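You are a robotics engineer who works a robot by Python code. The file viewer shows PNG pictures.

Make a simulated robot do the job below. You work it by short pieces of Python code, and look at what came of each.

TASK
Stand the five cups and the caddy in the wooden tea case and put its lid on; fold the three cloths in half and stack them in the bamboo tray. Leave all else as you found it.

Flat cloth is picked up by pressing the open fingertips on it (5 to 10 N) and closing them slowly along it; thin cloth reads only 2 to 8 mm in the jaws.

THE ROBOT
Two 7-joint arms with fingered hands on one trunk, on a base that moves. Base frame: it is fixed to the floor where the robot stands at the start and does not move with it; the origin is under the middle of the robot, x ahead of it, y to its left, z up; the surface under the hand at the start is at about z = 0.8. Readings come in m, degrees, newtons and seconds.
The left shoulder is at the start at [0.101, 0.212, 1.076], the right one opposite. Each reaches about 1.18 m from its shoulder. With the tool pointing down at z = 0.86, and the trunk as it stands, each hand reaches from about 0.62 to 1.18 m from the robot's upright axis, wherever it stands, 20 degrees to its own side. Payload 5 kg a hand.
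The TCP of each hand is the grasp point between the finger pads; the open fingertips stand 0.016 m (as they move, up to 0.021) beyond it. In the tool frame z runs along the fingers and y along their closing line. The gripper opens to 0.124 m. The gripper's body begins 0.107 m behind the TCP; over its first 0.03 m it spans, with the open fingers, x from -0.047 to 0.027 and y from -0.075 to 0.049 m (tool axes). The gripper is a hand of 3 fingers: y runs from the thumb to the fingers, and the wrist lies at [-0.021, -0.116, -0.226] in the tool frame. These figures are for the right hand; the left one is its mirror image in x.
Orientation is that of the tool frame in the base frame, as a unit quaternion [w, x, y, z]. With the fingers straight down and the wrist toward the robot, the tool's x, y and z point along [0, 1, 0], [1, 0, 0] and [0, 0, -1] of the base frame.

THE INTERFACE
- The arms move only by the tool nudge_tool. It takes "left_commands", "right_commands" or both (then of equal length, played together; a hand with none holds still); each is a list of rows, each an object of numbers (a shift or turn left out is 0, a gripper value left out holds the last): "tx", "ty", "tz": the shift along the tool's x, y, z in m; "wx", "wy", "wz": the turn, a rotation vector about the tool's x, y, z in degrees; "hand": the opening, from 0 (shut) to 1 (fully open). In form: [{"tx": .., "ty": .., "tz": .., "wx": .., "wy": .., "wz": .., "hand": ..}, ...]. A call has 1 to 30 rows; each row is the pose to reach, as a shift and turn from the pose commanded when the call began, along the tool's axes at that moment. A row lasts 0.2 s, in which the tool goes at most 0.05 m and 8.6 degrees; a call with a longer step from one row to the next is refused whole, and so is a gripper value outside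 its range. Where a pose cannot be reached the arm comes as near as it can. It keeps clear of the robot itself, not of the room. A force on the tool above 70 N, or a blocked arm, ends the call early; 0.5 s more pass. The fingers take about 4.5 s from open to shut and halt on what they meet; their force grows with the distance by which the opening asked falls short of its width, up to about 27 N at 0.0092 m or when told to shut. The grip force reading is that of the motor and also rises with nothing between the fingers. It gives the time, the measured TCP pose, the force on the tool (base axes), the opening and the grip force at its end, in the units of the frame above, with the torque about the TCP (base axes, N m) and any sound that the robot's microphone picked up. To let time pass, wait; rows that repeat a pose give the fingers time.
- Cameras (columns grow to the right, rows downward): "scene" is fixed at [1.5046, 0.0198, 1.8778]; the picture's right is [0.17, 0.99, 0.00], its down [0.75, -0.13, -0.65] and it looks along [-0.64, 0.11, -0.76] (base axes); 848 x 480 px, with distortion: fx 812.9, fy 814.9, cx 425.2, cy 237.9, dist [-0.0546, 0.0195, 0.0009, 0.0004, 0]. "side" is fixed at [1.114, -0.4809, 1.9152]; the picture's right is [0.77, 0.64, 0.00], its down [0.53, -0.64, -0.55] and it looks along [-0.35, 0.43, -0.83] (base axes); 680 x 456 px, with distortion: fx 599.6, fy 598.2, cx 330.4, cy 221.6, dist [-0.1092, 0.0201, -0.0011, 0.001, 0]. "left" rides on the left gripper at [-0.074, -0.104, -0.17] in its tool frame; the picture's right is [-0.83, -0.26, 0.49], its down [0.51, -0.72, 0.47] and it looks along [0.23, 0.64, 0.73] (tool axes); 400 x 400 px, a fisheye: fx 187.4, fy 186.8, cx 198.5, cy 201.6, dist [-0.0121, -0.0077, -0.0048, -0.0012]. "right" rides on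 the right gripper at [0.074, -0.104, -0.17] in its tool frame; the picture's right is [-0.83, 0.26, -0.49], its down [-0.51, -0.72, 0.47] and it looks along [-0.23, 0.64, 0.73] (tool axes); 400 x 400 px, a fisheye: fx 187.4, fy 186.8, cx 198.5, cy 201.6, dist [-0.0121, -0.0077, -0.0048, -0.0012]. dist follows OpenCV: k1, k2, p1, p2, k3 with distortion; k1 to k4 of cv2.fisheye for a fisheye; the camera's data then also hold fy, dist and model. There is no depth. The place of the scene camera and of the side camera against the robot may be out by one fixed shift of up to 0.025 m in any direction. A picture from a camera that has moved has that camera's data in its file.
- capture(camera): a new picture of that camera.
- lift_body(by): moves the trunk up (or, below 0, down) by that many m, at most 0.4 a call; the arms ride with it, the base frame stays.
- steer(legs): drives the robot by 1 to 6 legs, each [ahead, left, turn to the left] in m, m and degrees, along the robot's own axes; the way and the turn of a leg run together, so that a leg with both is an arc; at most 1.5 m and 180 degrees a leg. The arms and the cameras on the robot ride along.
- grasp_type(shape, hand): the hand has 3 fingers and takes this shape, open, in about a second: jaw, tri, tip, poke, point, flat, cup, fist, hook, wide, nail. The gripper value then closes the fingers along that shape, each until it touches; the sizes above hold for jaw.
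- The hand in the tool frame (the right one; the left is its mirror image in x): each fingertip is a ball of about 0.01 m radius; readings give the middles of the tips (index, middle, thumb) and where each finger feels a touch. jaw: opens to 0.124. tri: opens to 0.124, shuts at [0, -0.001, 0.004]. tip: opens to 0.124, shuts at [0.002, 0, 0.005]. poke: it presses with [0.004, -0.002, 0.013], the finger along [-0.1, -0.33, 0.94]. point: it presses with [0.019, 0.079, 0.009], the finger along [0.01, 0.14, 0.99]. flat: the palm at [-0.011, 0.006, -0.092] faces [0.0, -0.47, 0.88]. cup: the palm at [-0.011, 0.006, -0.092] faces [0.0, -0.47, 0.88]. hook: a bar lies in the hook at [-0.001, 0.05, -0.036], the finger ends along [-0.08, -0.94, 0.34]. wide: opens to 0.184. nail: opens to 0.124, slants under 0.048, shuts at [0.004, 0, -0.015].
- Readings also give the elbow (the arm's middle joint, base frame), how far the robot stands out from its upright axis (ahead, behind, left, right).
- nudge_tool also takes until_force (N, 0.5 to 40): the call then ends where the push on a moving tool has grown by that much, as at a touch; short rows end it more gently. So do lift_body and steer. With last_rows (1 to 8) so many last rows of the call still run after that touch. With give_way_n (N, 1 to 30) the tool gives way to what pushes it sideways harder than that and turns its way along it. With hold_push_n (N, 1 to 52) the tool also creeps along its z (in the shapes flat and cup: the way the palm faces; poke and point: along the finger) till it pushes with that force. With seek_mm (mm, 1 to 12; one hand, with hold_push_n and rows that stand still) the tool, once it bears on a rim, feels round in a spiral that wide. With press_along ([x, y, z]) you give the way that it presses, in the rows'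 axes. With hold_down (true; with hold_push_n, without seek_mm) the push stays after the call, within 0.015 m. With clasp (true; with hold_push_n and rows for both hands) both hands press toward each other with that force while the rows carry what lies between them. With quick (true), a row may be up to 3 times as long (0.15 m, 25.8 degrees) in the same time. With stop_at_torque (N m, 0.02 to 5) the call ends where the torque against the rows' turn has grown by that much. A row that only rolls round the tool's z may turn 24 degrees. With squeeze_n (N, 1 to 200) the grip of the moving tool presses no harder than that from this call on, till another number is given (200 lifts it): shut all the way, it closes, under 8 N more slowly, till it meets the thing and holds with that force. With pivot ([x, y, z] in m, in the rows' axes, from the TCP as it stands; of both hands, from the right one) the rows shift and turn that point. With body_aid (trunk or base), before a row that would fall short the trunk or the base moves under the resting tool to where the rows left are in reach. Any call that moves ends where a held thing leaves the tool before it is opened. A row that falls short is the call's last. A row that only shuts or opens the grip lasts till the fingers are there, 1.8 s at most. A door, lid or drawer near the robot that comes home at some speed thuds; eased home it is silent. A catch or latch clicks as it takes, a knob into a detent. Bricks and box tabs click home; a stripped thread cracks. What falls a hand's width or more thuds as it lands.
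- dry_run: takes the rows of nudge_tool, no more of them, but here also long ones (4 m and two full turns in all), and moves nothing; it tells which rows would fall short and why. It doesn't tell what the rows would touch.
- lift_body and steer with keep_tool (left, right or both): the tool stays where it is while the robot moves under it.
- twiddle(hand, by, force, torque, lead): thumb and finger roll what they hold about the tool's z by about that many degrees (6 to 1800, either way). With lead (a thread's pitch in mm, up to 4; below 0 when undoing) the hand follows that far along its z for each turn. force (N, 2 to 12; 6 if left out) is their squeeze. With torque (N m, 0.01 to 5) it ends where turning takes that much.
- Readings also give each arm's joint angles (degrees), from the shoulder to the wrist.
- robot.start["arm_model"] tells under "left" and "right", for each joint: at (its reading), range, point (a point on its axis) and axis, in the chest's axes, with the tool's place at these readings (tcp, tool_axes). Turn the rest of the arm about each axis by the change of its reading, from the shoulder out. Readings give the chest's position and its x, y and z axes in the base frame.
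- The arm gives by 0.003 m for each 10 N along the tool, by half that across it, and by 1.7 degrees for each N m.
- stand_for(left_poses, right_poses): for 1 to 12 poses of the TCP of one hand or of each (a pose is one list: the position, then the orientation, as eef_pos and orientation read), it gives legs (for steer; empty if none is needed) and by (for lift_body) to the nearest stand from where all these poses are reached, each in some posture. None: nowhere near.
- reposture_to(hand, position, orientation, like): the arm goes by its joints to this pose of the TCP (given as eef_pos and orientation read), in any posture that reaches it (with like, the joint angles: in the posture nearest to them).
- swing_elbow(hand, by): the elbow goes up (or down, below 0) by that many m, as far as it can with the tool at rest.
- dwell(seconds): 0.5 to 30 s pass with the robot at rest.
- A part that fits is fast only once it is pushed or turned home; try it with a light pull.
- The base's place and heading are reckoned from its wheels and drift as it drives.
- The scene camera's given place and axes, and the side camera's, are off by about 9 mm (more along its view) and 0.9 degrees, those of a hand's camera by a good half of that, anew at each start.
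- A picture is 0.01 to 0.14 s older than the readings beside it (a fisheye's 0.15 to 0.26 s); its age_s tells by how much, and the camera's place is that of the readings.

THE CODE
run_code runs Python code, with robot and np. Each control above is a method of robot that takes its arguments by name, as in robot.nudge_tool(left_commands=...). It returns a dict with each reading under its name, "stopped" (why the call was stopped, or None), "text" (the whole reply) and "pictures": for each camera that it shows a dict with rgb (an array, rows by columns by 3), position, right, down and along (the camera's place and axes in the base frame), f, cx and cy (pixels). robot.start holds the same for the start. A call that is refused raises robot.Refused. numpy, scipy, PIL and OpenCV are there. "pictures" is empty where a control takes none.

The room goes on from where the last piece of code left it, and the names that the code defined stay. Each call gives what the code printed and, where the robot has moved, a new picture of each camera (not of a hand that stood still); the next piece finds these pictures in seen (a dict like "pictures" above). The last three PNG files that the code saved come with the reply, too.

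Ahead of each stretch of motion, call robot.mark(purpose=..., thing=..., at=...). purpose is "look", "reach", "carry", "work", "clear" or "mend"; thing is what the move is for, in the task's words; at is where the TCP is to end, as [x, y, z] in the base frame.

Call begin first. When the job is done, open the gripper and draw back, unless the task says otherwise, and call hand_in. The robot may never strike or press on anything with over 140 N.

Request:
begin()

```text
The code runs in /workdir/runs/start0.
t: 0.0
left_eef_pos: [0.7829, 0.2384, 1.0077]
left_orientation: [0.002, 0.706, 0.708, 0.001]
left_force: [0.0, 0.0, 0.0]
left_torque: [0.0, 0.0, 0.0]
left_grip_width: 0.1237
left_grasp_force: 0.1
left_shape: jaw
left_fingertips: [[-0.0086, 0.0713, 0.0046], [0.0153, 0.0705, 0.0054], [0.0005, -0.0724, 0.0019]]
left_joint angles: [110.3, 49.1, -48.2, 109.8, 58.8, -97.2, 46.4]
left_elbow: [0.4281, 0.556, 1.005]
right_eef_pos: [0.7491, -0.258, 0.9707]
right_orientation: [0.002, 0.706, 0.708, 0.004]
right_force: [0.0, 0.0, 0.0]
right_torque: [0.0, 0.0, 0.0]
right_grip_width: 0.1237
right_grasp_force: 0.1
right_shape: jaw
right_fingertips: [[0.0087, 0.0701, 0.0042], [-0.0158, 0.0719, 0.005], [-0.0001, -0.0723, 0.0023]]
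right_joint angles: [103.1, 53.6, -44.2, 116.2, -121.9, 95.5, -133.2]
right_elbow: [0.3899, -0.5821, 0.9779]
trunk travel left (down, up): [-0.265, 0.299]
robot x, y, heading: [-0.0028, 0.0012, 0.0]
stands out: [0.88, 0.3, 0.65, 0.68]
chest position: [0.085, -0.0002, 1.0881]
chest axes: [[0.8022, 0.0, -0.5971], [0.0, 1.0, 0.0], [0.5971, 0.0, 0.8022]]
at 0 s; pictures: scene, right, left, side
```

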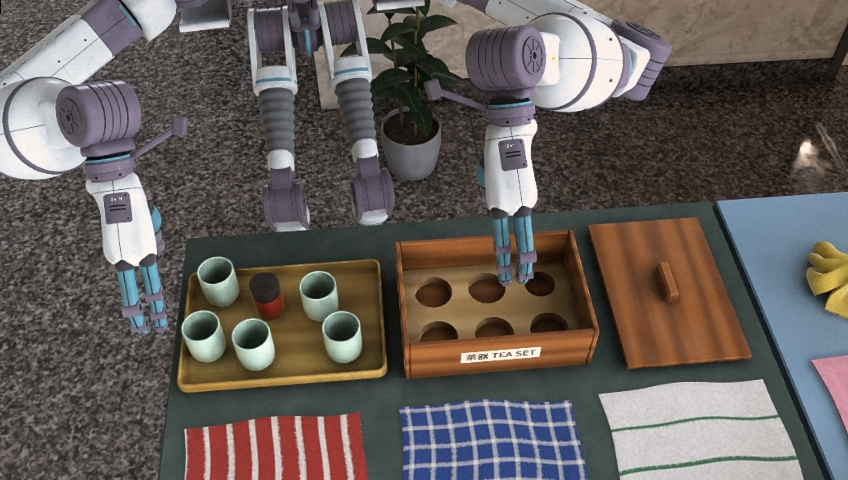

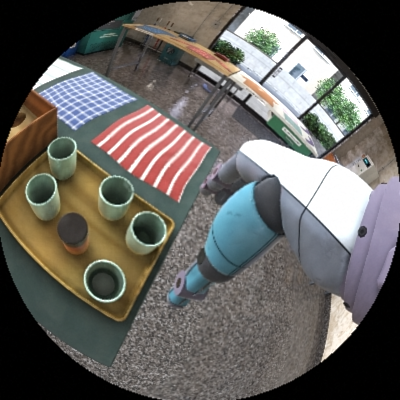

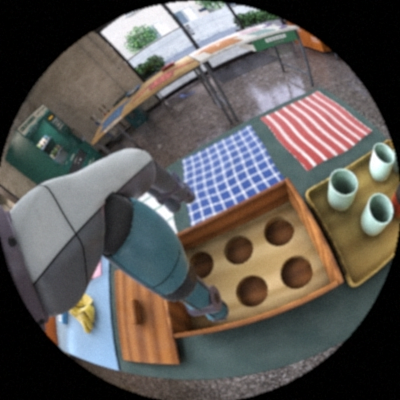

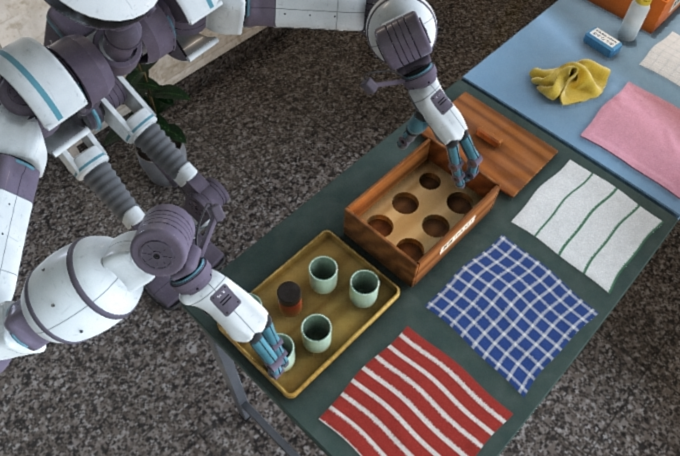

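```python
import numpy as np, cv2, os
from PIL import Image
S=robot.start
print(S.keys())
for k,p in S['pictures'].items():
    print(k,{a:(b if a!='rgb' else b.shape) for a,b in p.items()})
print(S['arm_model'])
print(os.listdir('.'))
P0=S['pictures']
def up(p,name,box=None,s=3):
    im=p['rgb'] if isinstance(p,dict) else p
    if box: im=im[box[1]:box[3],box[0]:box[2]]
    im=cv2.resize(im,None,fx=s,fy=s,interpolation=cv2.INTER_CUBIC)
    Image.fromarray(im).save(name)
up(P0['scene'],'a.png',(160,200,480,420),4)
up(P0['scene'],'b.png',(380,190,780,420),4)
up(P0['side'],'c.png',(180,70,680,456),3)
```

```text
dict_keys(['stopped', 'text', 't', 'left_eef_pos', 'left_orientation', 'left_force', 'left_torque', 'left_grip_width', 'left_grasp_force', 'left_shape', 'left_fingertips', 'left_joint angles', 'left_elbow', 'right_eef_pos', 'right_orientation', 'right_force', 'right_torque', 'right_grip_width', 'right_grasp_force', 'right_shape', 'right_fingertips', 'right_joint angles', 'right_elbow', 'trunk travel left (down, up)', 'robot x, y, heading', 'stands out', 'chest position', 'chest axes', 'pictures', 'arm_model'])
scene {'position': array([1.5046, 0.0198, 1.8778]), 'right': array([0.1673, 0.9859, 0.    ]), 'down': array([ 0.751 , -0.1275, -0.6478]), 'along': array([-0.6387,  0.1084, -0.7618]), 'f': 812.9, 'cx': 425.2, 'cy': 237.9, 'fy': 814.9, 'dist': array([-0.0546,  0.0195,  0.0009,  0.0004,  0.    ]), 'model': 'radial', 'age_s': 0.11, 'rgb': (480, 848, 3)}
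right {'position': array([ 0.644 , -0.186 ,  1.1404]), 'right': array([ 0.26  , -0.8306,  0.4925]), 'down': array([-0.7158, -0.5081, -0.4789]), 'along': array([ 0.6481, -0.2281, -0.7267]), 'f': 187.4, 'cx': 198.5, 'cy': 201.6, 'fy': 186.8, 'dist': array([-0.0121, -0.0077, -0.0048, -0.0012]), 'model': 'fisheye', 'age_s': 0.223, 'rgb': (400, 400, 3)}
left {'position': array([0.6782, 0.1641, 1.1761]), 'right': array([-0.2576, -0.8323, -0.4908]), 'down': array([-0.7217,  0.5035, -0.475 ]), 'along': array([ 0.6425,  0.232 , -0.7304]), 'f': 187.4, 'cx': 198.5, 'cy': 201.6, 'fy': 186.8, 'dist': array([-0.0121, -0.0077, -0.0048, -0.0012]), 'model': 'fisheye', 'age_s': 0.184, 'rgb': (400, 400, 3)}
side {'position': array([ 1.114 , -0.4809,  1.9152]), 'right': array([0.7719, 0.6357, 0.    ]), 'down': array([ 0.5306, -0.6442, -0.5509]), 'along': array([-0.3502,  0.4253, -0.8346]), 'f': 599.6, 'cx': 330.4, 'cy': 221.6, 'fy': 598.2, 'dist': array([-0.1092,  0.0201, -0.0011,  0.001 ,  0.    ]), 'model': 'radial', 'age_s': 0.116, 'rgb': (456, 680, 3)}
{'left': {'at': [110.32, 49.13, -48.16, 109.81, 58.76, -97.23, 46.36], 'range': [[-66.0, 170.0], [-23.0, 147.0], [-147.0, 147.0], [2.0, 144.0], [-164.0, 164.0], [-115.0, 115.0], [-172.0, 172.0]], 'point': [[0.02, 0.1279, 0.0], [0.02, 0.2117, 0.0], [0.1081, 0.3203, 0.0326], [0.3242, 0.556, 0.1382], [0.3586, 0.4746, 0.2542], [0.3799, 0.2599, 0.463], [0.4328, 0.2599, 0.4477]], 'axis': [[0.0, -1.0, 0.0], [-0.3473, 0.0, 0.9377], [-0.6136, -0.7562, -0.2273], [0.7318, -0.4365, -0.5235], [-0.0711, 0.715, -0.6955], [-0.2, -0.6934, -0.6923], [-0.9605, -0.0008, 0.2783]], 'slides': [False, False, False, False, False, False, False], 'tcp': [0.6079, 0.2385, 0.3521], 'tool_axes': [[-0.002, 1.0, -0.004], [0.8003, 0.0041, 0.5996], [0.5996, -0.002, -0.8003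]]}, 'right': {'at': [103.09, 53.63, -44.18, 116.2, -121.94, 95.52, -133.16], 'range': [[-66.0, 170.0], [-23.0, 147.0], [-147.0, 147.0], [2.0, 144.0], [-164.0, 164.0], [-115.0, 115.0], [-172.0, 172.0]], 'point': [[0.02, -0.128, 0.0], [0.02, -0.2117, 0.0], [0.1029, -0.3273, 0.0193], [0.3101, -0.5821, 0.0939], [0.3475, -0.4989, 0.2076], [0.3744, -0.2808, 0.4122], [0.4273, -0.2805, 0.3972]], 'axis': [[0.0, -1.0, 0.0], [0.2265, 0.0, -0.974], [0.5776, -0.8052, 0.1343], [-0.7203, -0.4252, 0.548], [0.0897, 0.7263, 0.6815], [-0.2027, 0.6832, -0.7015], [0.962, 0.0049, -0.2731]], 'slides': [False, False, False, False, False, False, False], 'tcp': [0.6028, -0.2582, 0.3024], 'tool_axes': [[-0.0051, 1.0, 0.0003], [0.7971, 0.0039, 0.6039], [0.6039, 0.0033, -0.7971]]}}
['now.json', '.link', '.new', '.mark', '.shown', 'printed.txt', 'pics']
at 0 s; pictures: a.png, b.png, c.png
```

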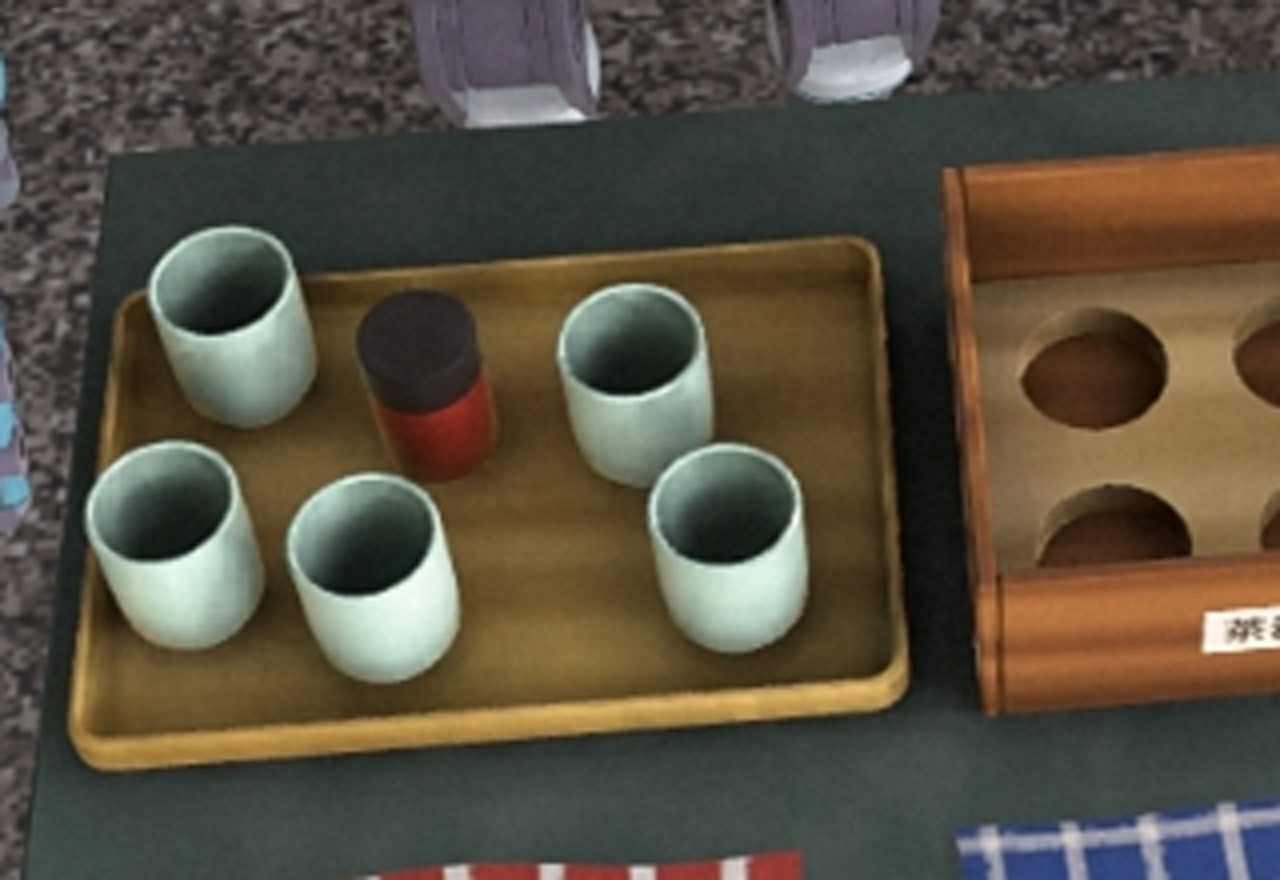

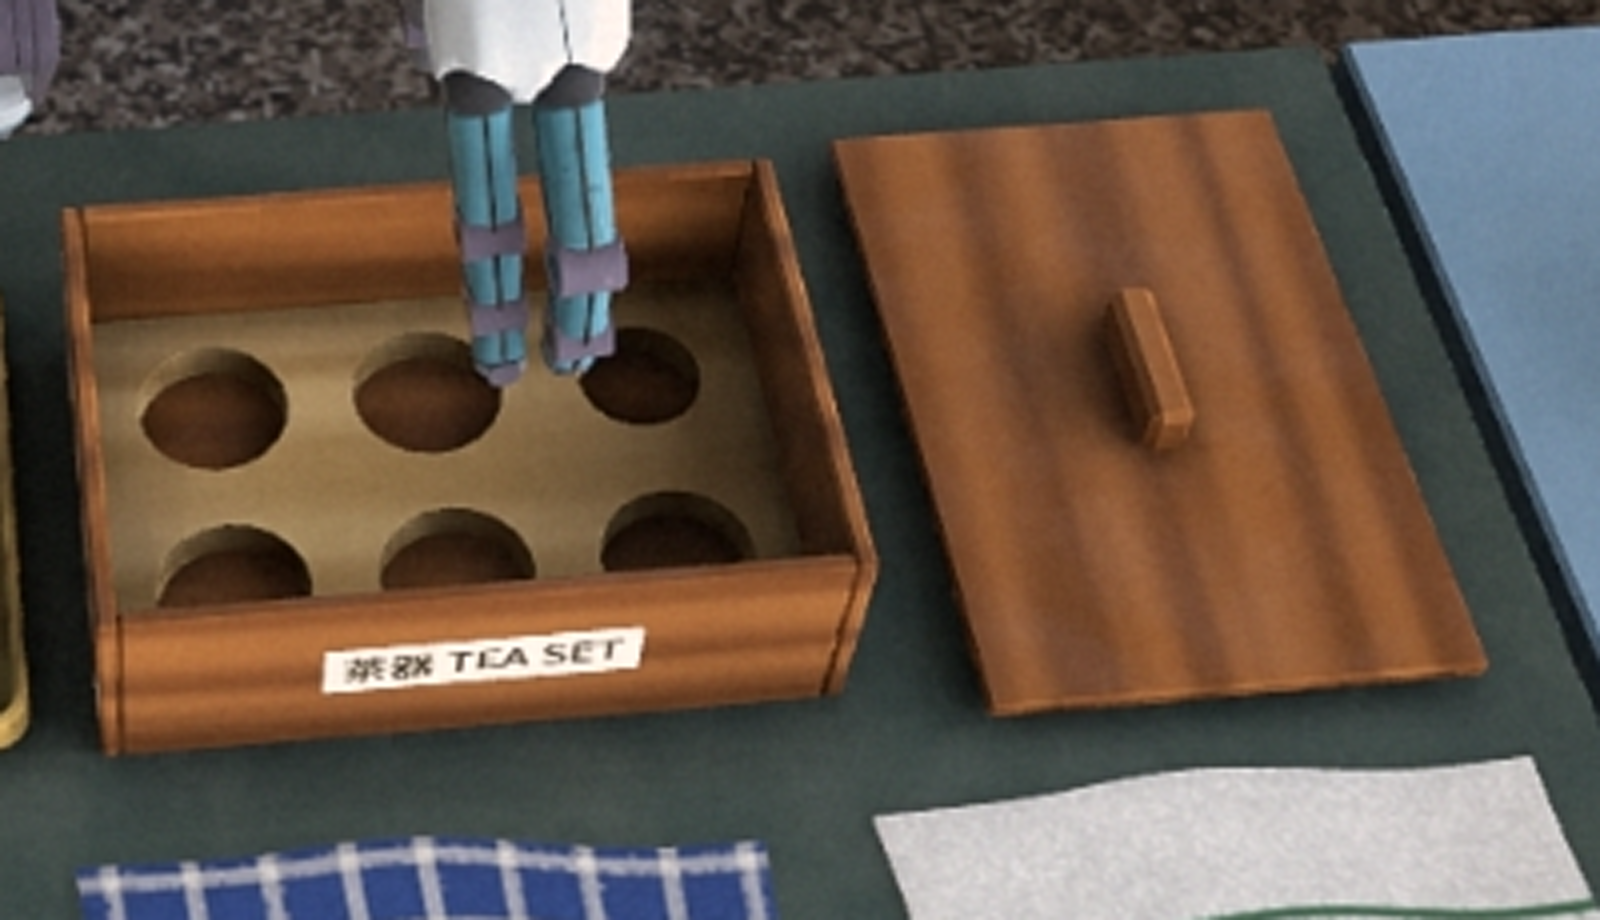

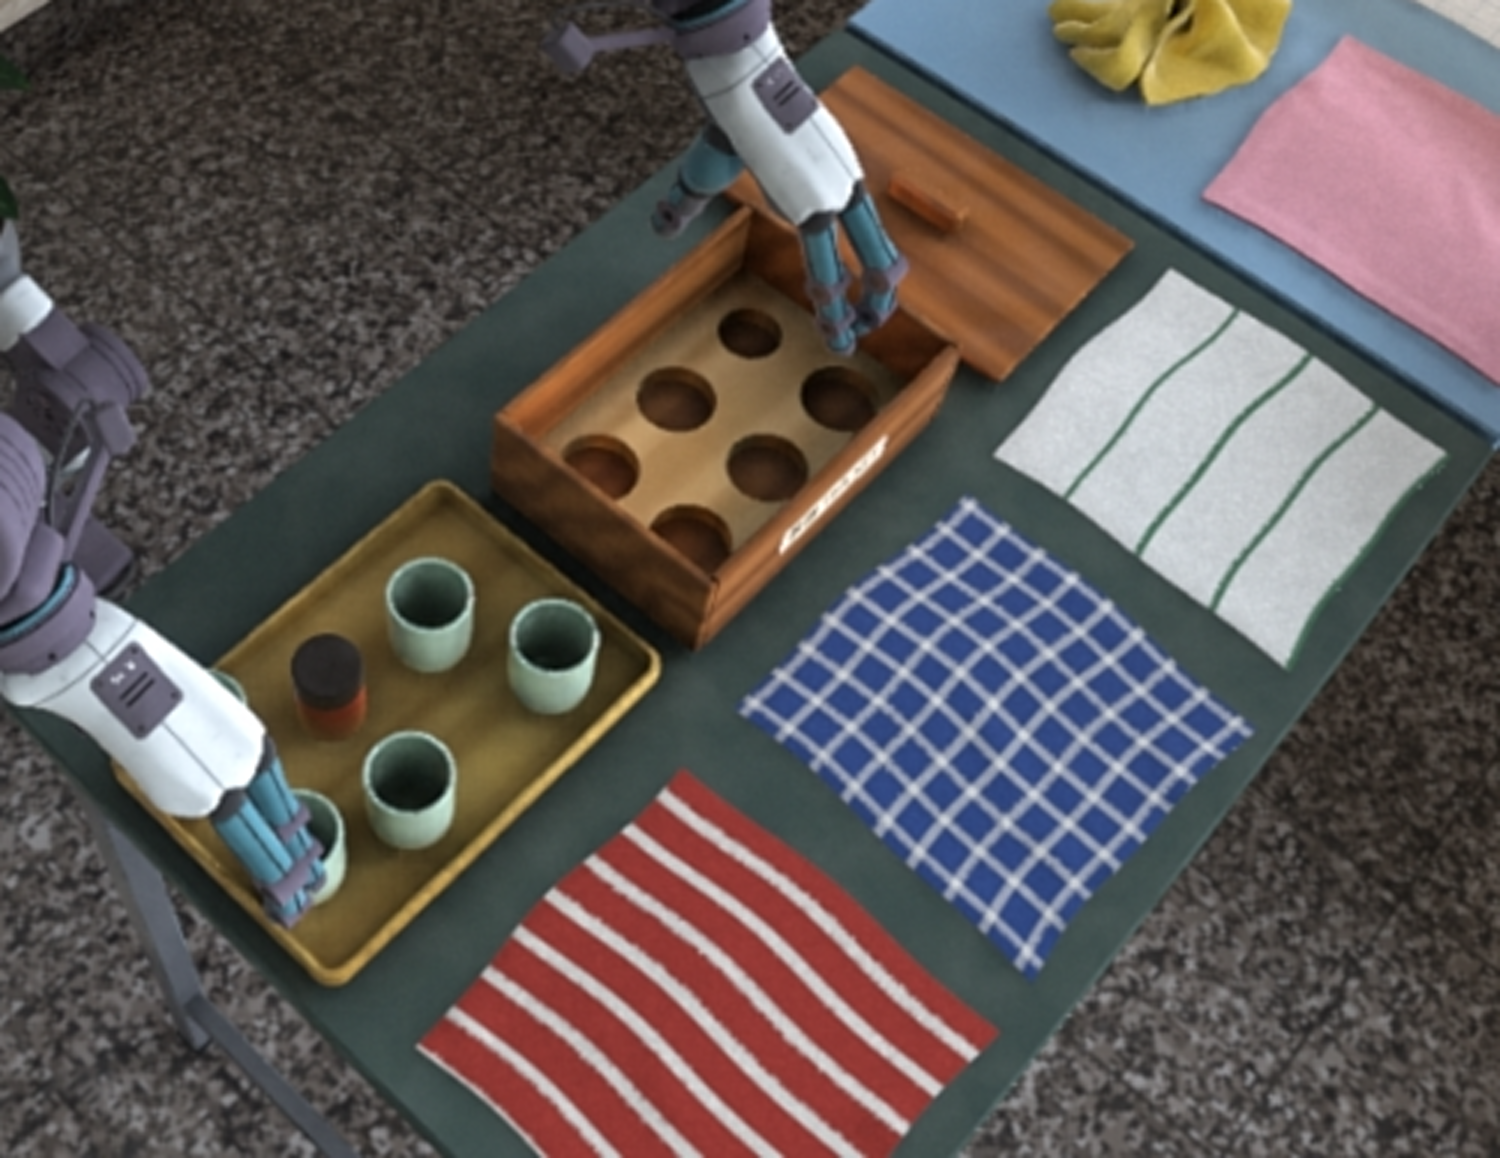

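```python
up(P0['right'],'a.png',(0,40,260,400),4)
up(P0['left'],'b.png',(60,80,400,400),4)
```

```text
at 0 s; pictures: a.png, b.png
```

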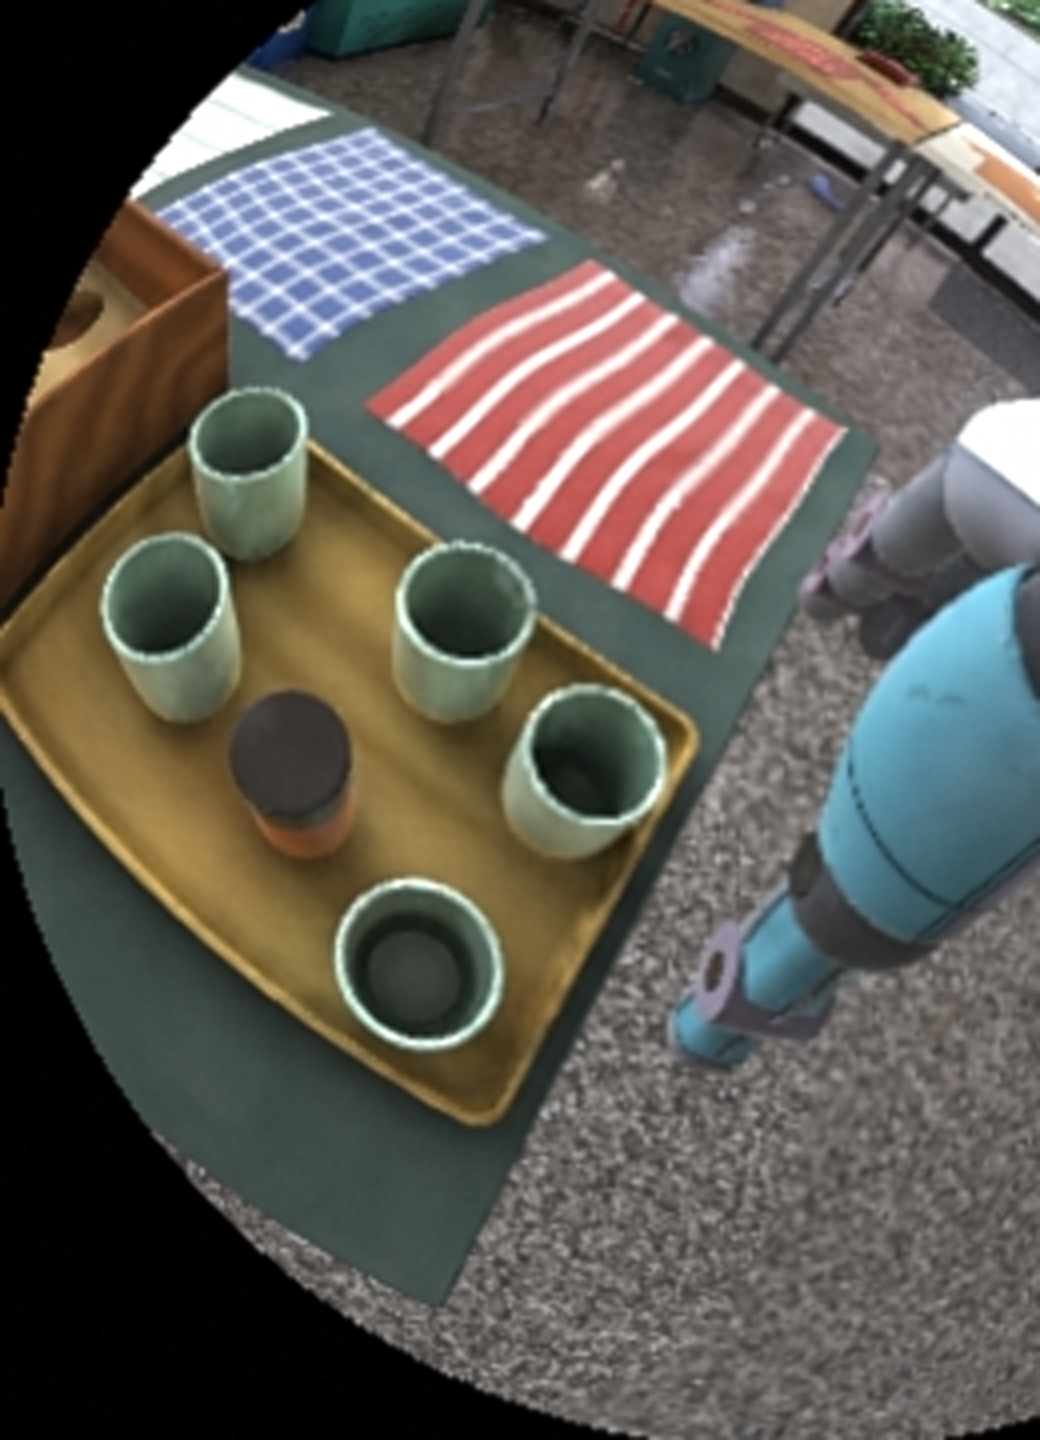

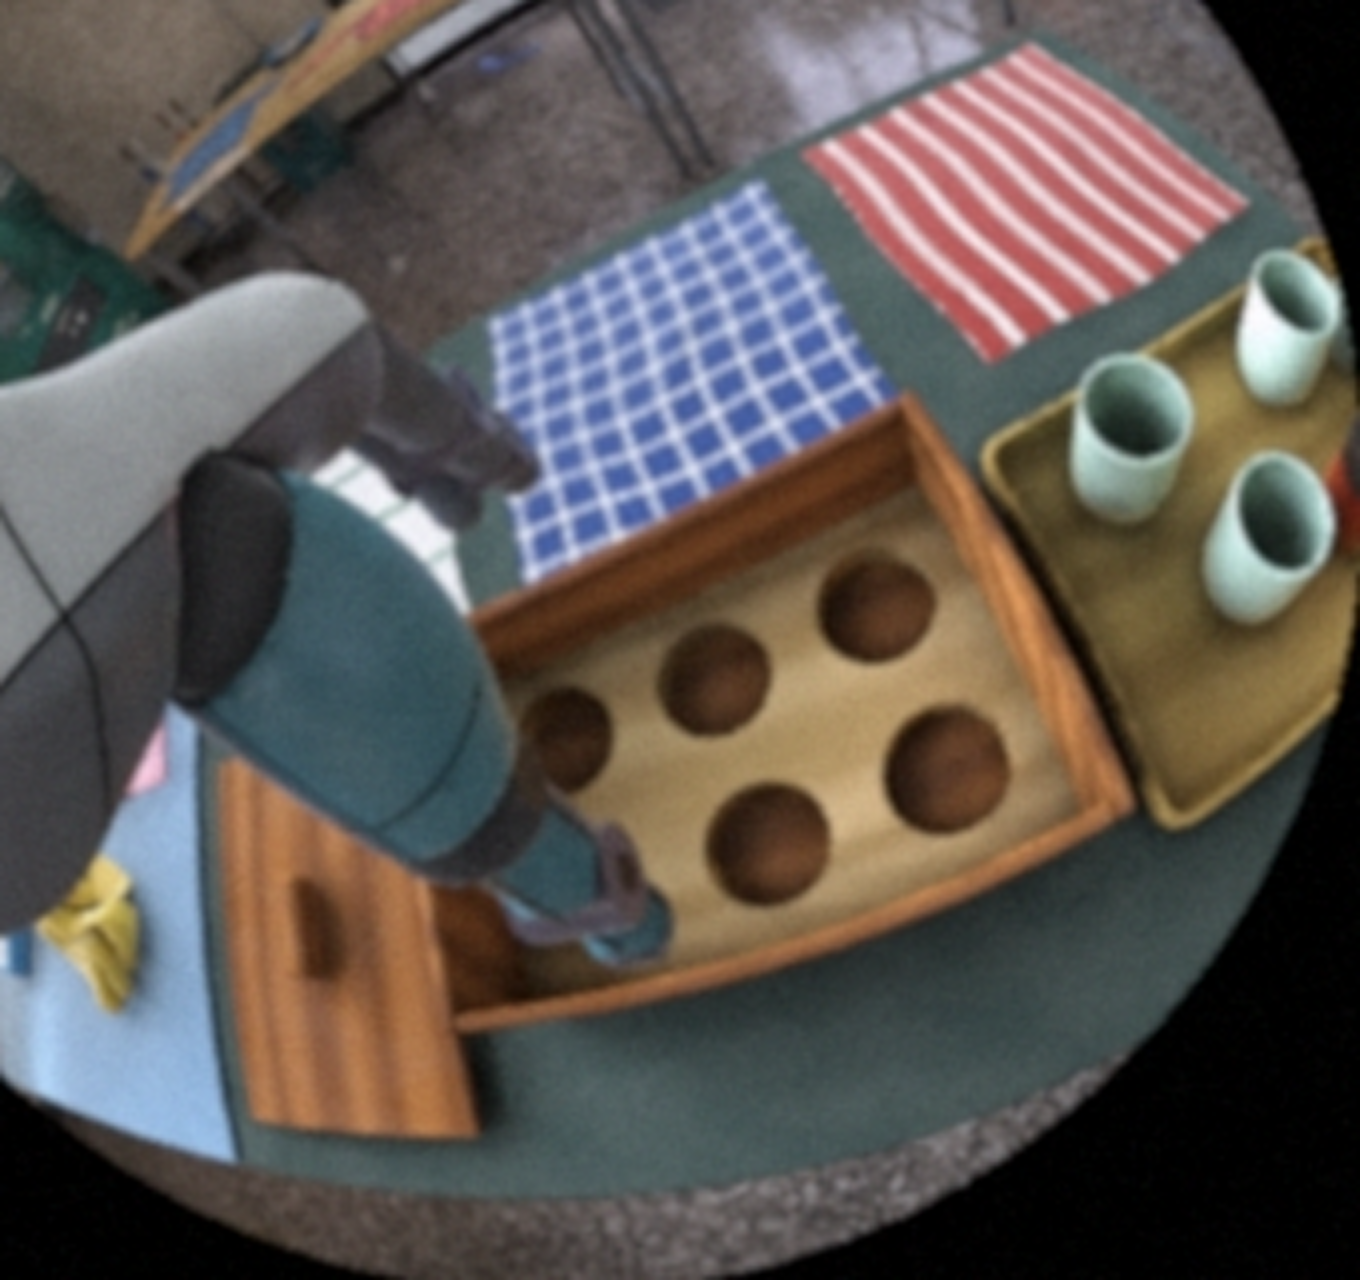

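```python
from scipy.spatial.transform import Rotation as Rot
from scipy.optimize import least_squares
def camR(p):
    R=np.array([p['right'],p['down'],p['along']],float)
    U,_,V=np.linalg.svd(R); return U@V
def proj_raw(p,X,R=None,C=None):
    X=np.atleast_2d(np.array(X,float))
    if R is None: R=camR(p)
    if C is None: C=np.array(p['position'])
    Y=(X-C)@R.T
    d=p['dist']
    if p['model']=='fisheye':
        r=np.hypot(Y[:,0],Y[:,1])+1e-12; th=np.arctan2(r,Y[:,2])
        td=th*(1+d[0]*th**2+d[1]*th**4+d[2]*th**6+d[3]*th**8)
        x=td*Y[:,0]/r; y=td*Y[:,1]/r
    else:
        a=Y[:,0]/Y[:,2]; b=Y[:,1]/Y[:,2]; r2=a*a+b*b
        k=1+d[0]*r2+d[1]*r2**2+d[4]*r2**3
        x=a*k+2*d[2]*a*b+d[3]*(r2+2*a*a); y=b*k+d[2]*(r2+2*b*b)+2*d[3]*a*b
    return np.stack([p['f']*x+p['cx'],p['fy']*y+p['cy']],1)
def big(uv,box,s): return ((uv[0]+.5)/s-.5+box[0],(uv[1]+.5)/s-.5+box[1])
obs=[]
def add(cam,box,s,d):
    for k,v in d.items(): obs.append((cam,k,big(v,box,s)))
add('scene',(160,200),4,dict(c1=(222,280),c2=(163,501),c3=(365,535),c4=(632,340),c5=(727,503),cad=(417,338),tNR=(110,155),rNL=(800,851),bNR=(957,829),kbFR=(985,715)))
add('scene',(380,190),4,dict(kNR=(63,209),kNL=(770,159),kFL=(877,560),kFR=(97,622),lNR=(834,142),lNL=(1270,110),lFL=(1488,665),lFR=(995,710),wNR=(874,817),wNL=(1533,757),bNL=(767,842),hNR=(213,408),hNM=(427,392),hNL=(638,376)))
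add('side',(180,70),3,dict(c4=(430,593),c5=(553,634),c3=(409,772),cad=(327,668),kNR=(495,415),kFR=(715,583),kFL=(960,347),kbFR=(697,648),lNL=(856,66),lFL=(1134,243),lFR=(1002,378),wNR=(995,455),wNL=(1170,269),wFL=(1447,455),wFR=(1288,668),bNR=(738,711),bNL=(968,496),bFL=(1254,732),bFR=(1033,981),rNL=(683,769),rNR=(416,1047),rFL=(1000,1032),hNL=(749,332),hNM=(675,398),hNR=(601,468),hFL=(840,398),hFM=(767,467)))
add('right',(0,40),4,dict(c1=(419,964),c2=(598,753),c3=(466,601),c4=(166,597),c5=(249,432),cad=(291,752),rNL=(365,405),rNR=(718,650),rFR=(848,430),rFL=(592,260),bNR=(302,362),bFR=(549,237),bFL=(372,127),tNR=(440,1305),kFR=(226,270),wFR=(332,115)))
add('left',(60,80),4,dict(rNL=(992,364),rNR=(1249,203),rFR=(1030,42),rFL=(803,152),bFR=(762,180),bFL=(489,318),kFR=(910,393),kNR=(1135,805),kNL=(455,1030),hFR=(877,603),hFM=(715,677),hFL=(565,740),hNR=(947,768),hNM=(768,843),c5=(1135,406),c4=(1283,511),c3=(1293,296),lNL=(255,1120),lNR=(480,1135)))
obs.append(('scene','rNR',(185,429)))
names=sorted({o[1] for o in obs if sum(1 for q in obs if q[1]==o[1])>1})
cams=['scene','side','left','right']
def unpack(x):
    cp={}
    for i,c in enumerate(cams):
        v=x[6*i:6*i+6]
        C=np.array(P0[c]['position'])+v[:3]+(x[24:27] if i<2 else 0)
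        R=camR(P0[c])@Rot.from_rotvec(v[3:]).as_matrix().T
        cp[c]=(R,C)
    pts={n:x[27+3*i:30+3*i] for i,n in enumerate(names)}
    return cp,pts
flat=[n for n in names if n[0] in 'rbwt']+['kbFR']
def res(x):
    cp,pts=unpack(x); r=[]
    for c,n,uv in obs:
        if n in pts: r+=list((proj_raw(P0[c],pts[n],*cp[c])[0]-uv)/0.6)
    for i,c in enumerate(cams):
        v=x[6*i:6*i+6]
        r+=list(v[:3]/(0.006 if i<2 else 0.0035)); r+=list(v[3:]/np.radians(0.6 if i<2 else 0.4))
    r+=list(x[24:27]/0.012)
    for grp,sg in ((flat,.0015),(['c1','c2','c3','c4','c5'],.0005),(['kNR','kNL','kFL','kFR'],.0005),([n for n in names if n[0]=='h'],.0005),([n for n in names if n[0]=='l'],.001)):
        z=np.array([pts[n][2] for n in grp]); r+=list((z-z.mean())/sg)
    return np.array(r)
x0=np.concatenate([np.zeros(27)]+[[0.8,0.1,0.8] for n in names])
sol=least_squares(res,x0,loss='soft_l1')
cp,pts=unpack(sol.x)
print(np.round(sol.x[:24].reshape(4,6)*[1000,1000,1000,57.3,57.3,57.3],2),sol.x[24:27])
for n in names: print(n,np.round(pts[n],4),[ (c,np.round(proj_raw(P0[c],pts[n],*cp[c])[0]-uv,1).tolist()) for c,m,uv in obs if m==n])
```

```text
[[ 0.9  -4.99  6.22 -0.28  0.02  0.18]
 [-2.93  5.19 -4.45  0.82  0.02  0.55]
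 [ 5.16  1.67 -0.72  0.31  0.36 -0.11]
 [-3.06 -1.71  0.46 -0.34  0.94  0.32]] [-0.00861612  0.00034767  0.00306507]
bFL [1.1988 0.2832 0.812 ] [('side', [0.3, -0.2]), ('right', [0.2, 0.3]), ('left', [1.0, 0.3])]
bFR [1.1667 0.0328 0.8107] [('side', [-0.0, -0.3]), ('right', [0.5, 0.3]), ('left', [-0.3, -0.3])]
bNL [0.9428 0.3222 0.8111] [('scene', [-0.2, 0.1]), ('side', [0.2, -0.5])]
bNR [0.9119 0.0676 0.8117] [('scene', [-0.1, 0.6]), ('side', [-0.3, -0.6]), ('right', [-0.1, -0.1])]
c1 [ 0.6641 -0.1868  0.8839] [('scene', [0.0, -0.0]), ('right', [0.0, -0.0])]
c2 [ 0.7666 -0.209   0.8839] [('scene', [-0.2, 0.1]), ('right', [-0.2, -0.1])]
c3 [ 0.7938 -0.1341  0.8837] [('scene', [0.1, -0.2]), ('side', [0.4, -0.2]), ('right', [0.1, 0.1]), ('left', [0.6, -0.5])]
c4 [ 0.7209 -0.0298  0.8839] [('scene', [-0.3, 0.1]), ('side', [-0.1, 0.4]), ('right', [-0.5, -0.4]), ('left', [0.0, 0.3])]
c5 [ 0.8027 -0.0009  0.8841] [('scene', [-0.3, 0.2]), ('side', [0.5, 0.4]), ('right', [-0.4, 0.0]), ('left', [0.1, 0.5])]
cad [ 0.704  -0.112   0.8812] [('scene', [0.0, 0.2]), ('side', [-0.0, -0.7]), ('right', [0.3, 0.1])]
hFL [0.827  0.3176 0.8339] [('side', [0.0, 0.0]), ('left', [0.0, 0.0])]
hFM [0.8208 0.2309 0.8339] [('side', [0.3, 0.0]), ('left', [0.2, 0.1])]
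hNL [0.74   0.3236 0.8339] [('scene', [0.1, -0.2]), ('side', [0.0, 0.5])]
hNM [0.7336 0.2375 0.8339] [('scene', [0.2, -0.2]), ('side', [0.4, 0.1]), ('left', [0.4, 0.0])]
hNR [0.7275 0.1513 0.8339] [('scene', [0.5, 0.0]), ('side', [-0.6, -0.2]), ('left', [0.1, -0.4])]
kFL [0.8839 0.3681 0.8998] [('scene', [-0.4, 0.1]), ('side', [0.3, -1.4])]
kFR [0.8629 0.0871 0.9001] [('scene', [1.6, 0.1]), ('side', [-1.0, 0.7]), ('right', [0.2, 0.2]), ('left', [0.0, 0.1])]
kNL [0.6905 0.3832 0.8997] [('scene', [-0.6, -0.0]), ('left', [-1.6, -0.0])]
kNR [0.6685 0.1004 0.8998] [('scene', [0.1, -0.3]), ('side', [-0.3, 0.1]), ('left', [-0.2, -0.2])]
kbFR [0.8647 0.0859 0.8118] [('scene', [0.3, -0.2]), ('side', [-0.2, 1.1])]
lFL [0.9238 0.6134 0.8248] [('scene', [0.0, -0.0]), ('side', [0.0, 0.1])]
lFR [0.9102 0.4198 0.8249] [('scene', [0.2, -0.1]), ('side', [-0.2, 0.6])]
lNL [0.6392 0.6374 0.8247] [('scene', [-0.1, 0.1]), ('side', [0.0, -0.4]), ('left', [0.0, -0.1])]
lNR [0.6247 0.4422 0.8247] [('scene', [-0.1, -0.0]), ('left', [-0.1, -0.0])]
rFL [ 1.1676 -0.0097  0.8116] [('side', [-0.1, 0.0]), ('right', [0.2, -0.1]), ('left', [-0.1, 0.3])]
rFR [ 1.1549 -0.2663  0.8115] [('right', [0.1, -0.0]), ('left', [-0.0, 0.1])]
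rNL [0.9096 0.0092 0.8107] [('scene', [-0.3, -0.1]), ('side', [0.2, -0.2]), ('right', [-0.2, 0.3]), ('left', [-0.3, -0.4])]
rNR [ 0.8948 -0.2471  0.8111] [('side', [0.1, -0.1]), ('right', [-0.4, -0.2]), ('left', [-0.5, 0.3]), ('scene', [-1.1, -0.1])]
tNR [ 0.5259 -0.249   0.8115] [('scene', [0.7, 0.0]), ('right', [0.5, 0.2])]
wFR [1.1952 0.3442 0.8113] [('side', [-0.0, 0.1]), ('right', [-0.1, -0.3])]
wNL [0.958  0.6211 0.8114] [('scene', [0.1, -0.1]), ('side', [0.0, 0.2])]
wNR [0.9398 0.365  0.8118] [('scene', [0.1, 0.0]), ('side', [-0.2, 0.1])]
at 0 s; pictures: none, as the robot has not moved
```

```python
def qR(q): return Rot.from_quat([q[1],q[2],q[3],q[0]]).as_matrix()
def Rq(R):
    q=Rot.from_matrix(R).as_quat(); return [float(q[3]),float(q[0]),float(q[1]),float(q[2])]
def tips(S,h):
    return np.array(S[h+'_eef_pos'])+np.array(S[h+'_fingertips'])@qR(S[h+'_orientation']).T
def crop(p,c,hw,s):
    x0=int(c[0]-hw);y0=int(c[1]-hw)
    im=np.pad(p['rgb'],((200,200),(200,200),(0,0)))[y0+200:y0+200+2*hw,x0+200:x0+200+2*hw]
    return cv2.resize(im,None,fx=s,fy=s,interpolation=cv2.INTER_CUBIC),(x0,y0)
def ball(p,R,C,X,r):
    v=X-C; v/=np.linalg.norm(v); a=np.cross(v,[0.3,0.5,0.8]); a/=np.linalg.norm(a); b=np.cross(v,a)
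    t=np.linspace(0,2*np.pi,40)
    return proj_raw(p,X+r*(np.outer(np.cos(t),a)+np.outer(np.sin(t),b)),R,C)
def draw(im,uv,o,s,col=(255,255,0),closed=False):
    q=((np.array(uv)-o+.5)*s-.5)
    cv2.polylines(im,[np.round(q*16).astype(np.int32)],closed,col,1,cv2.LINE_AA,4)
tiles=[]
for c,h in (('scene','left'),('scene','right'),('side','left'),('side','right')):
    T=tips(S,h); uv=proj_raw(P0[c],T,*cp[c])
    im,o=crop(P0[c],uv.mean(0)-[0,10],60,6)
    for X in T: draw(im,ball(P0[c],*cp[c],X,.01),o,6)
    tiles.append(im)
Image.fromarray(np.vstack([np.hstack(tiles[:2]),np.hstack(tiles[2:])])).save('a.png')
tiles=[]
for c,h in (('left','left'),('right','right')):
    T=tips(S,h); uv=proj_raw(P0[c],T,*cp[c])
    im,o=crop(P0[c],uv.mean(0),95,4)
    for X in T: 
        draw(im,ball(P0[c],*cp[c],X,.01),o,4)
        draw(im,ball(P0[c],camR(P0[c]),P0[c]['position'],X,.01),o,4,(255,0,0))
    tiles.append(im)
Image.fromarray(np.hstack(tiles)).save('b.png')
```

```text
at 0 s; pictures: a.png, b.png
```

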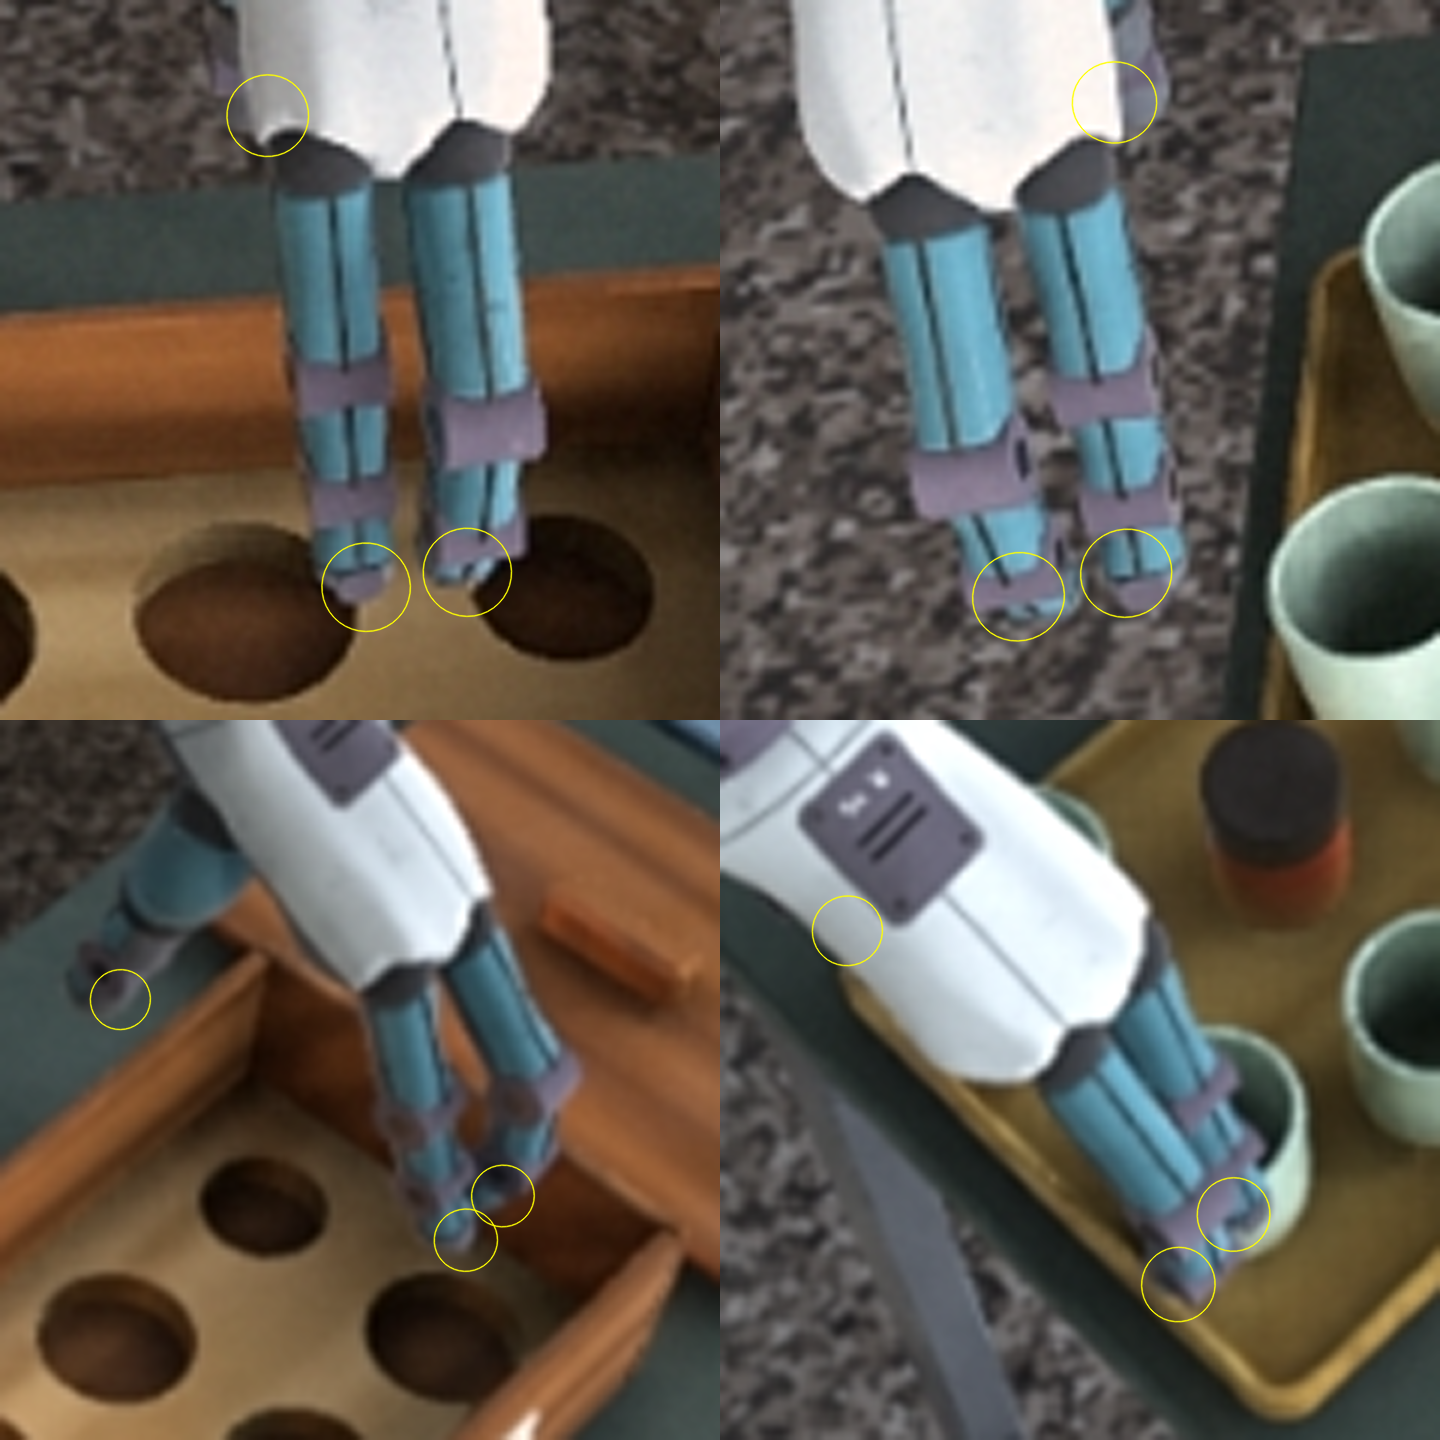

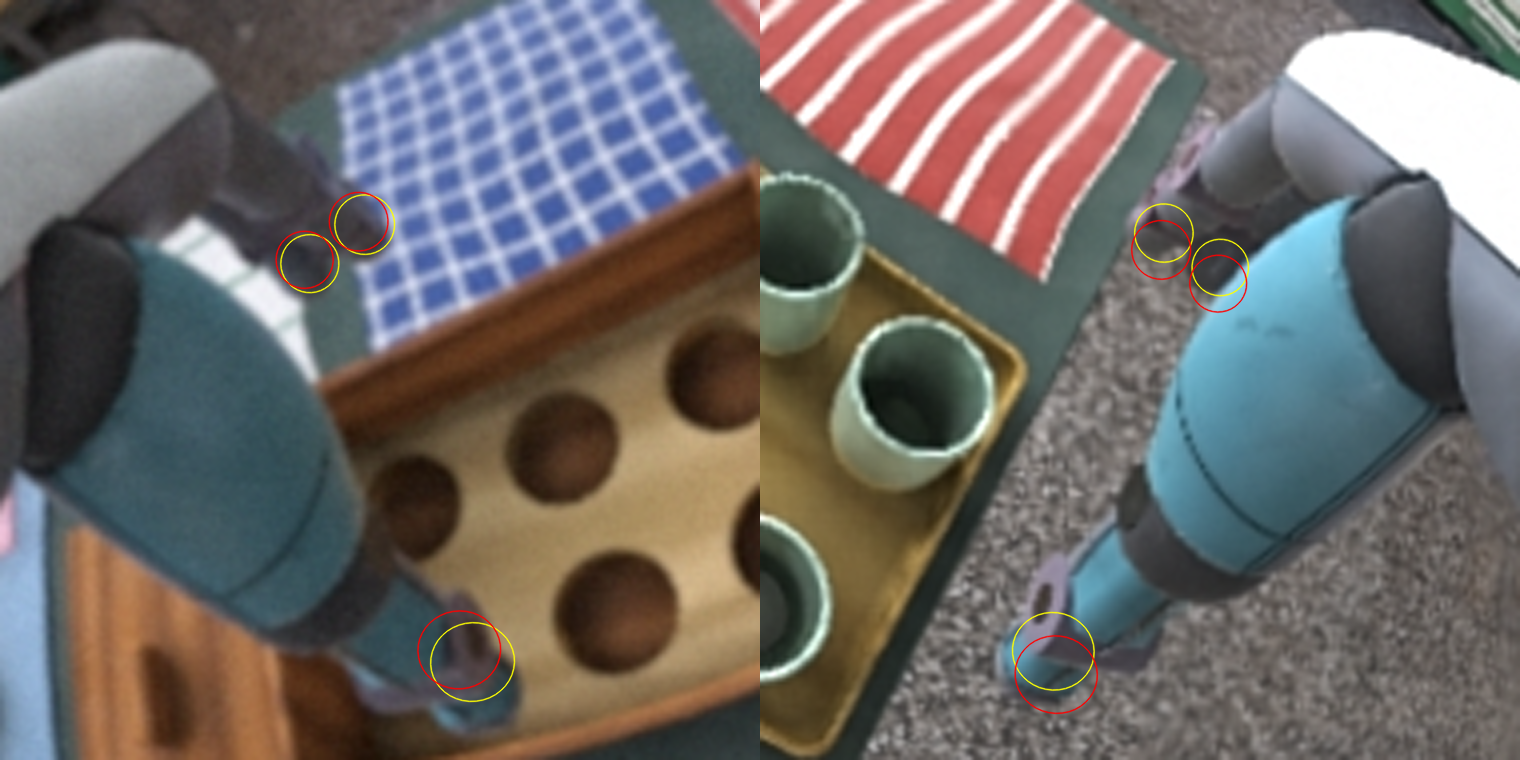

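```python
from scipy.ndimage import map_coordinates, gaussian_filter
def ray(p,uv,R=None):
    if R is None: R=camR(p)
    uv=np.atleast_2d(np.array(uv,float))
    K=np.array([[p['f'],0,p['cx']],[0,p['fy'],p['cy']],[0,0,1.]])
    if p['model']=='fisheye':
        x=(uv[:,0]-p['cx'])/p['f']; y=(uv[:,1]-p['cy'])/p['fy']; td=np.hypot(x,y)+1e-12; th=td.copy(); d=p['dist']
        for _ in range(30): th=td/(1+d[0]*th**2+d[1]*th**4+d[2]*th**6+d[3]*th**8)
        v=np.stack([np.sin(th)*x/td,np.sin(th)*y/td,np.cos(th)],1)
    else:
        n=cv2.undistortPoints(uv.reshape(-1,1,2),K,np.array(p['dist'])).reshape(-1,2)
        v=np.c_[n,np.ones(len(n))]; v/=np.linalg.norm(v,axis=1)[:,None]
    return v@R
def ortho(p,RC,z,xr,yr,res=0.0005):
    # picture: up = +x, left = +y
    xs=np.arange(xr[1],xr[0],-res); ys=np.arange(yr[1],yr[0],-res)
    X,Y=np.meshgrid(xs,ys,indexing='ij')
    uv=proj_raw(p,np.c_[X.ravel(),Y.ravel(),np.full(X.size,z)],*RC).astype(np.float32)
    return cv2.remap(p['rgb'],uv[:,0].reshape(X.shape),uv[:,1].reshape(X.shape),cv2.INTER_CUBIC)
def grid(im,xr,yr,res,step=0.05,col=(255,255,0)):
    im=im.copy()
    for x in np.arange(np.ceil(xr[0]/step)*step,xr[1],step):
        v=int(round((xr[1]-x)/res)); cv2.line(im,(0,v),(12,v),col,1); cv2.putText(im,'%.2f'%x,(14,v+4),0,.4,col,1)
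        for y in np.arange(np.ceil(yr[0]/step)*step,yr[1],step):
            u=int(round((yr[1]-y)/res)); cv2.drawMarker(im,(u,v),col,cv2.MARKER_CROSS,7,1)
    for y in np.arange(np.ceil(yr[0]/step)*step,yr[1],step):
        u=int(round((yr[1]-y)/res)); cv2.putText(im,'%.2f'%y,(u-14,12),0,.4,col,1)
    return im
def circ(c,r,n=60):
    t=np.linspace(0,2*np.pi,n); return np.array(c)+np.c_[r*np.cos(t),r*np.sin(t),0*t]
xr=(0.66,0.90);yr=(0.07,0.40)
ims=[grid(ortho(P0[c],cp[c],0.834,xr,yr),xr,yr,.0005) for c in ('scene','side','left')]
ims.append(grid(ortho(P0['scene'],cp['scene'],0.90,xr,yr),xr,yr,.0005))
Image.fromarray(np.vstack([np.hstack(ims[:2]),np.hstack(ims[2:])])).save('a.png')
im,o=crop(P0['scene'],(275,320),110,6)
for n in ['c1','c2','c3','c4','c5']:
    draw(im,proj_raw(P0['scene'],circ(pts[n],.025),*cp['scene']),o,6)
    draw(im,proj_raw(P0['scene'],circ([*pts[n][:2],0.816],.022),*cp['scene']),o,6,(255,0,0))
draw(im,proj_raw(P0['scene'],circ(pts['cad'],.021),*cp['scene']),o,6)
draw(im,proj_raw(P0['scene'],circ([*pts['cad'][:2],0.816],.020),*cp['scene']),o,6,(255,0,0))
Image.fromarray(im).save('b.png')
```

```text
at 0 s; pictures: a.png, b.png
```

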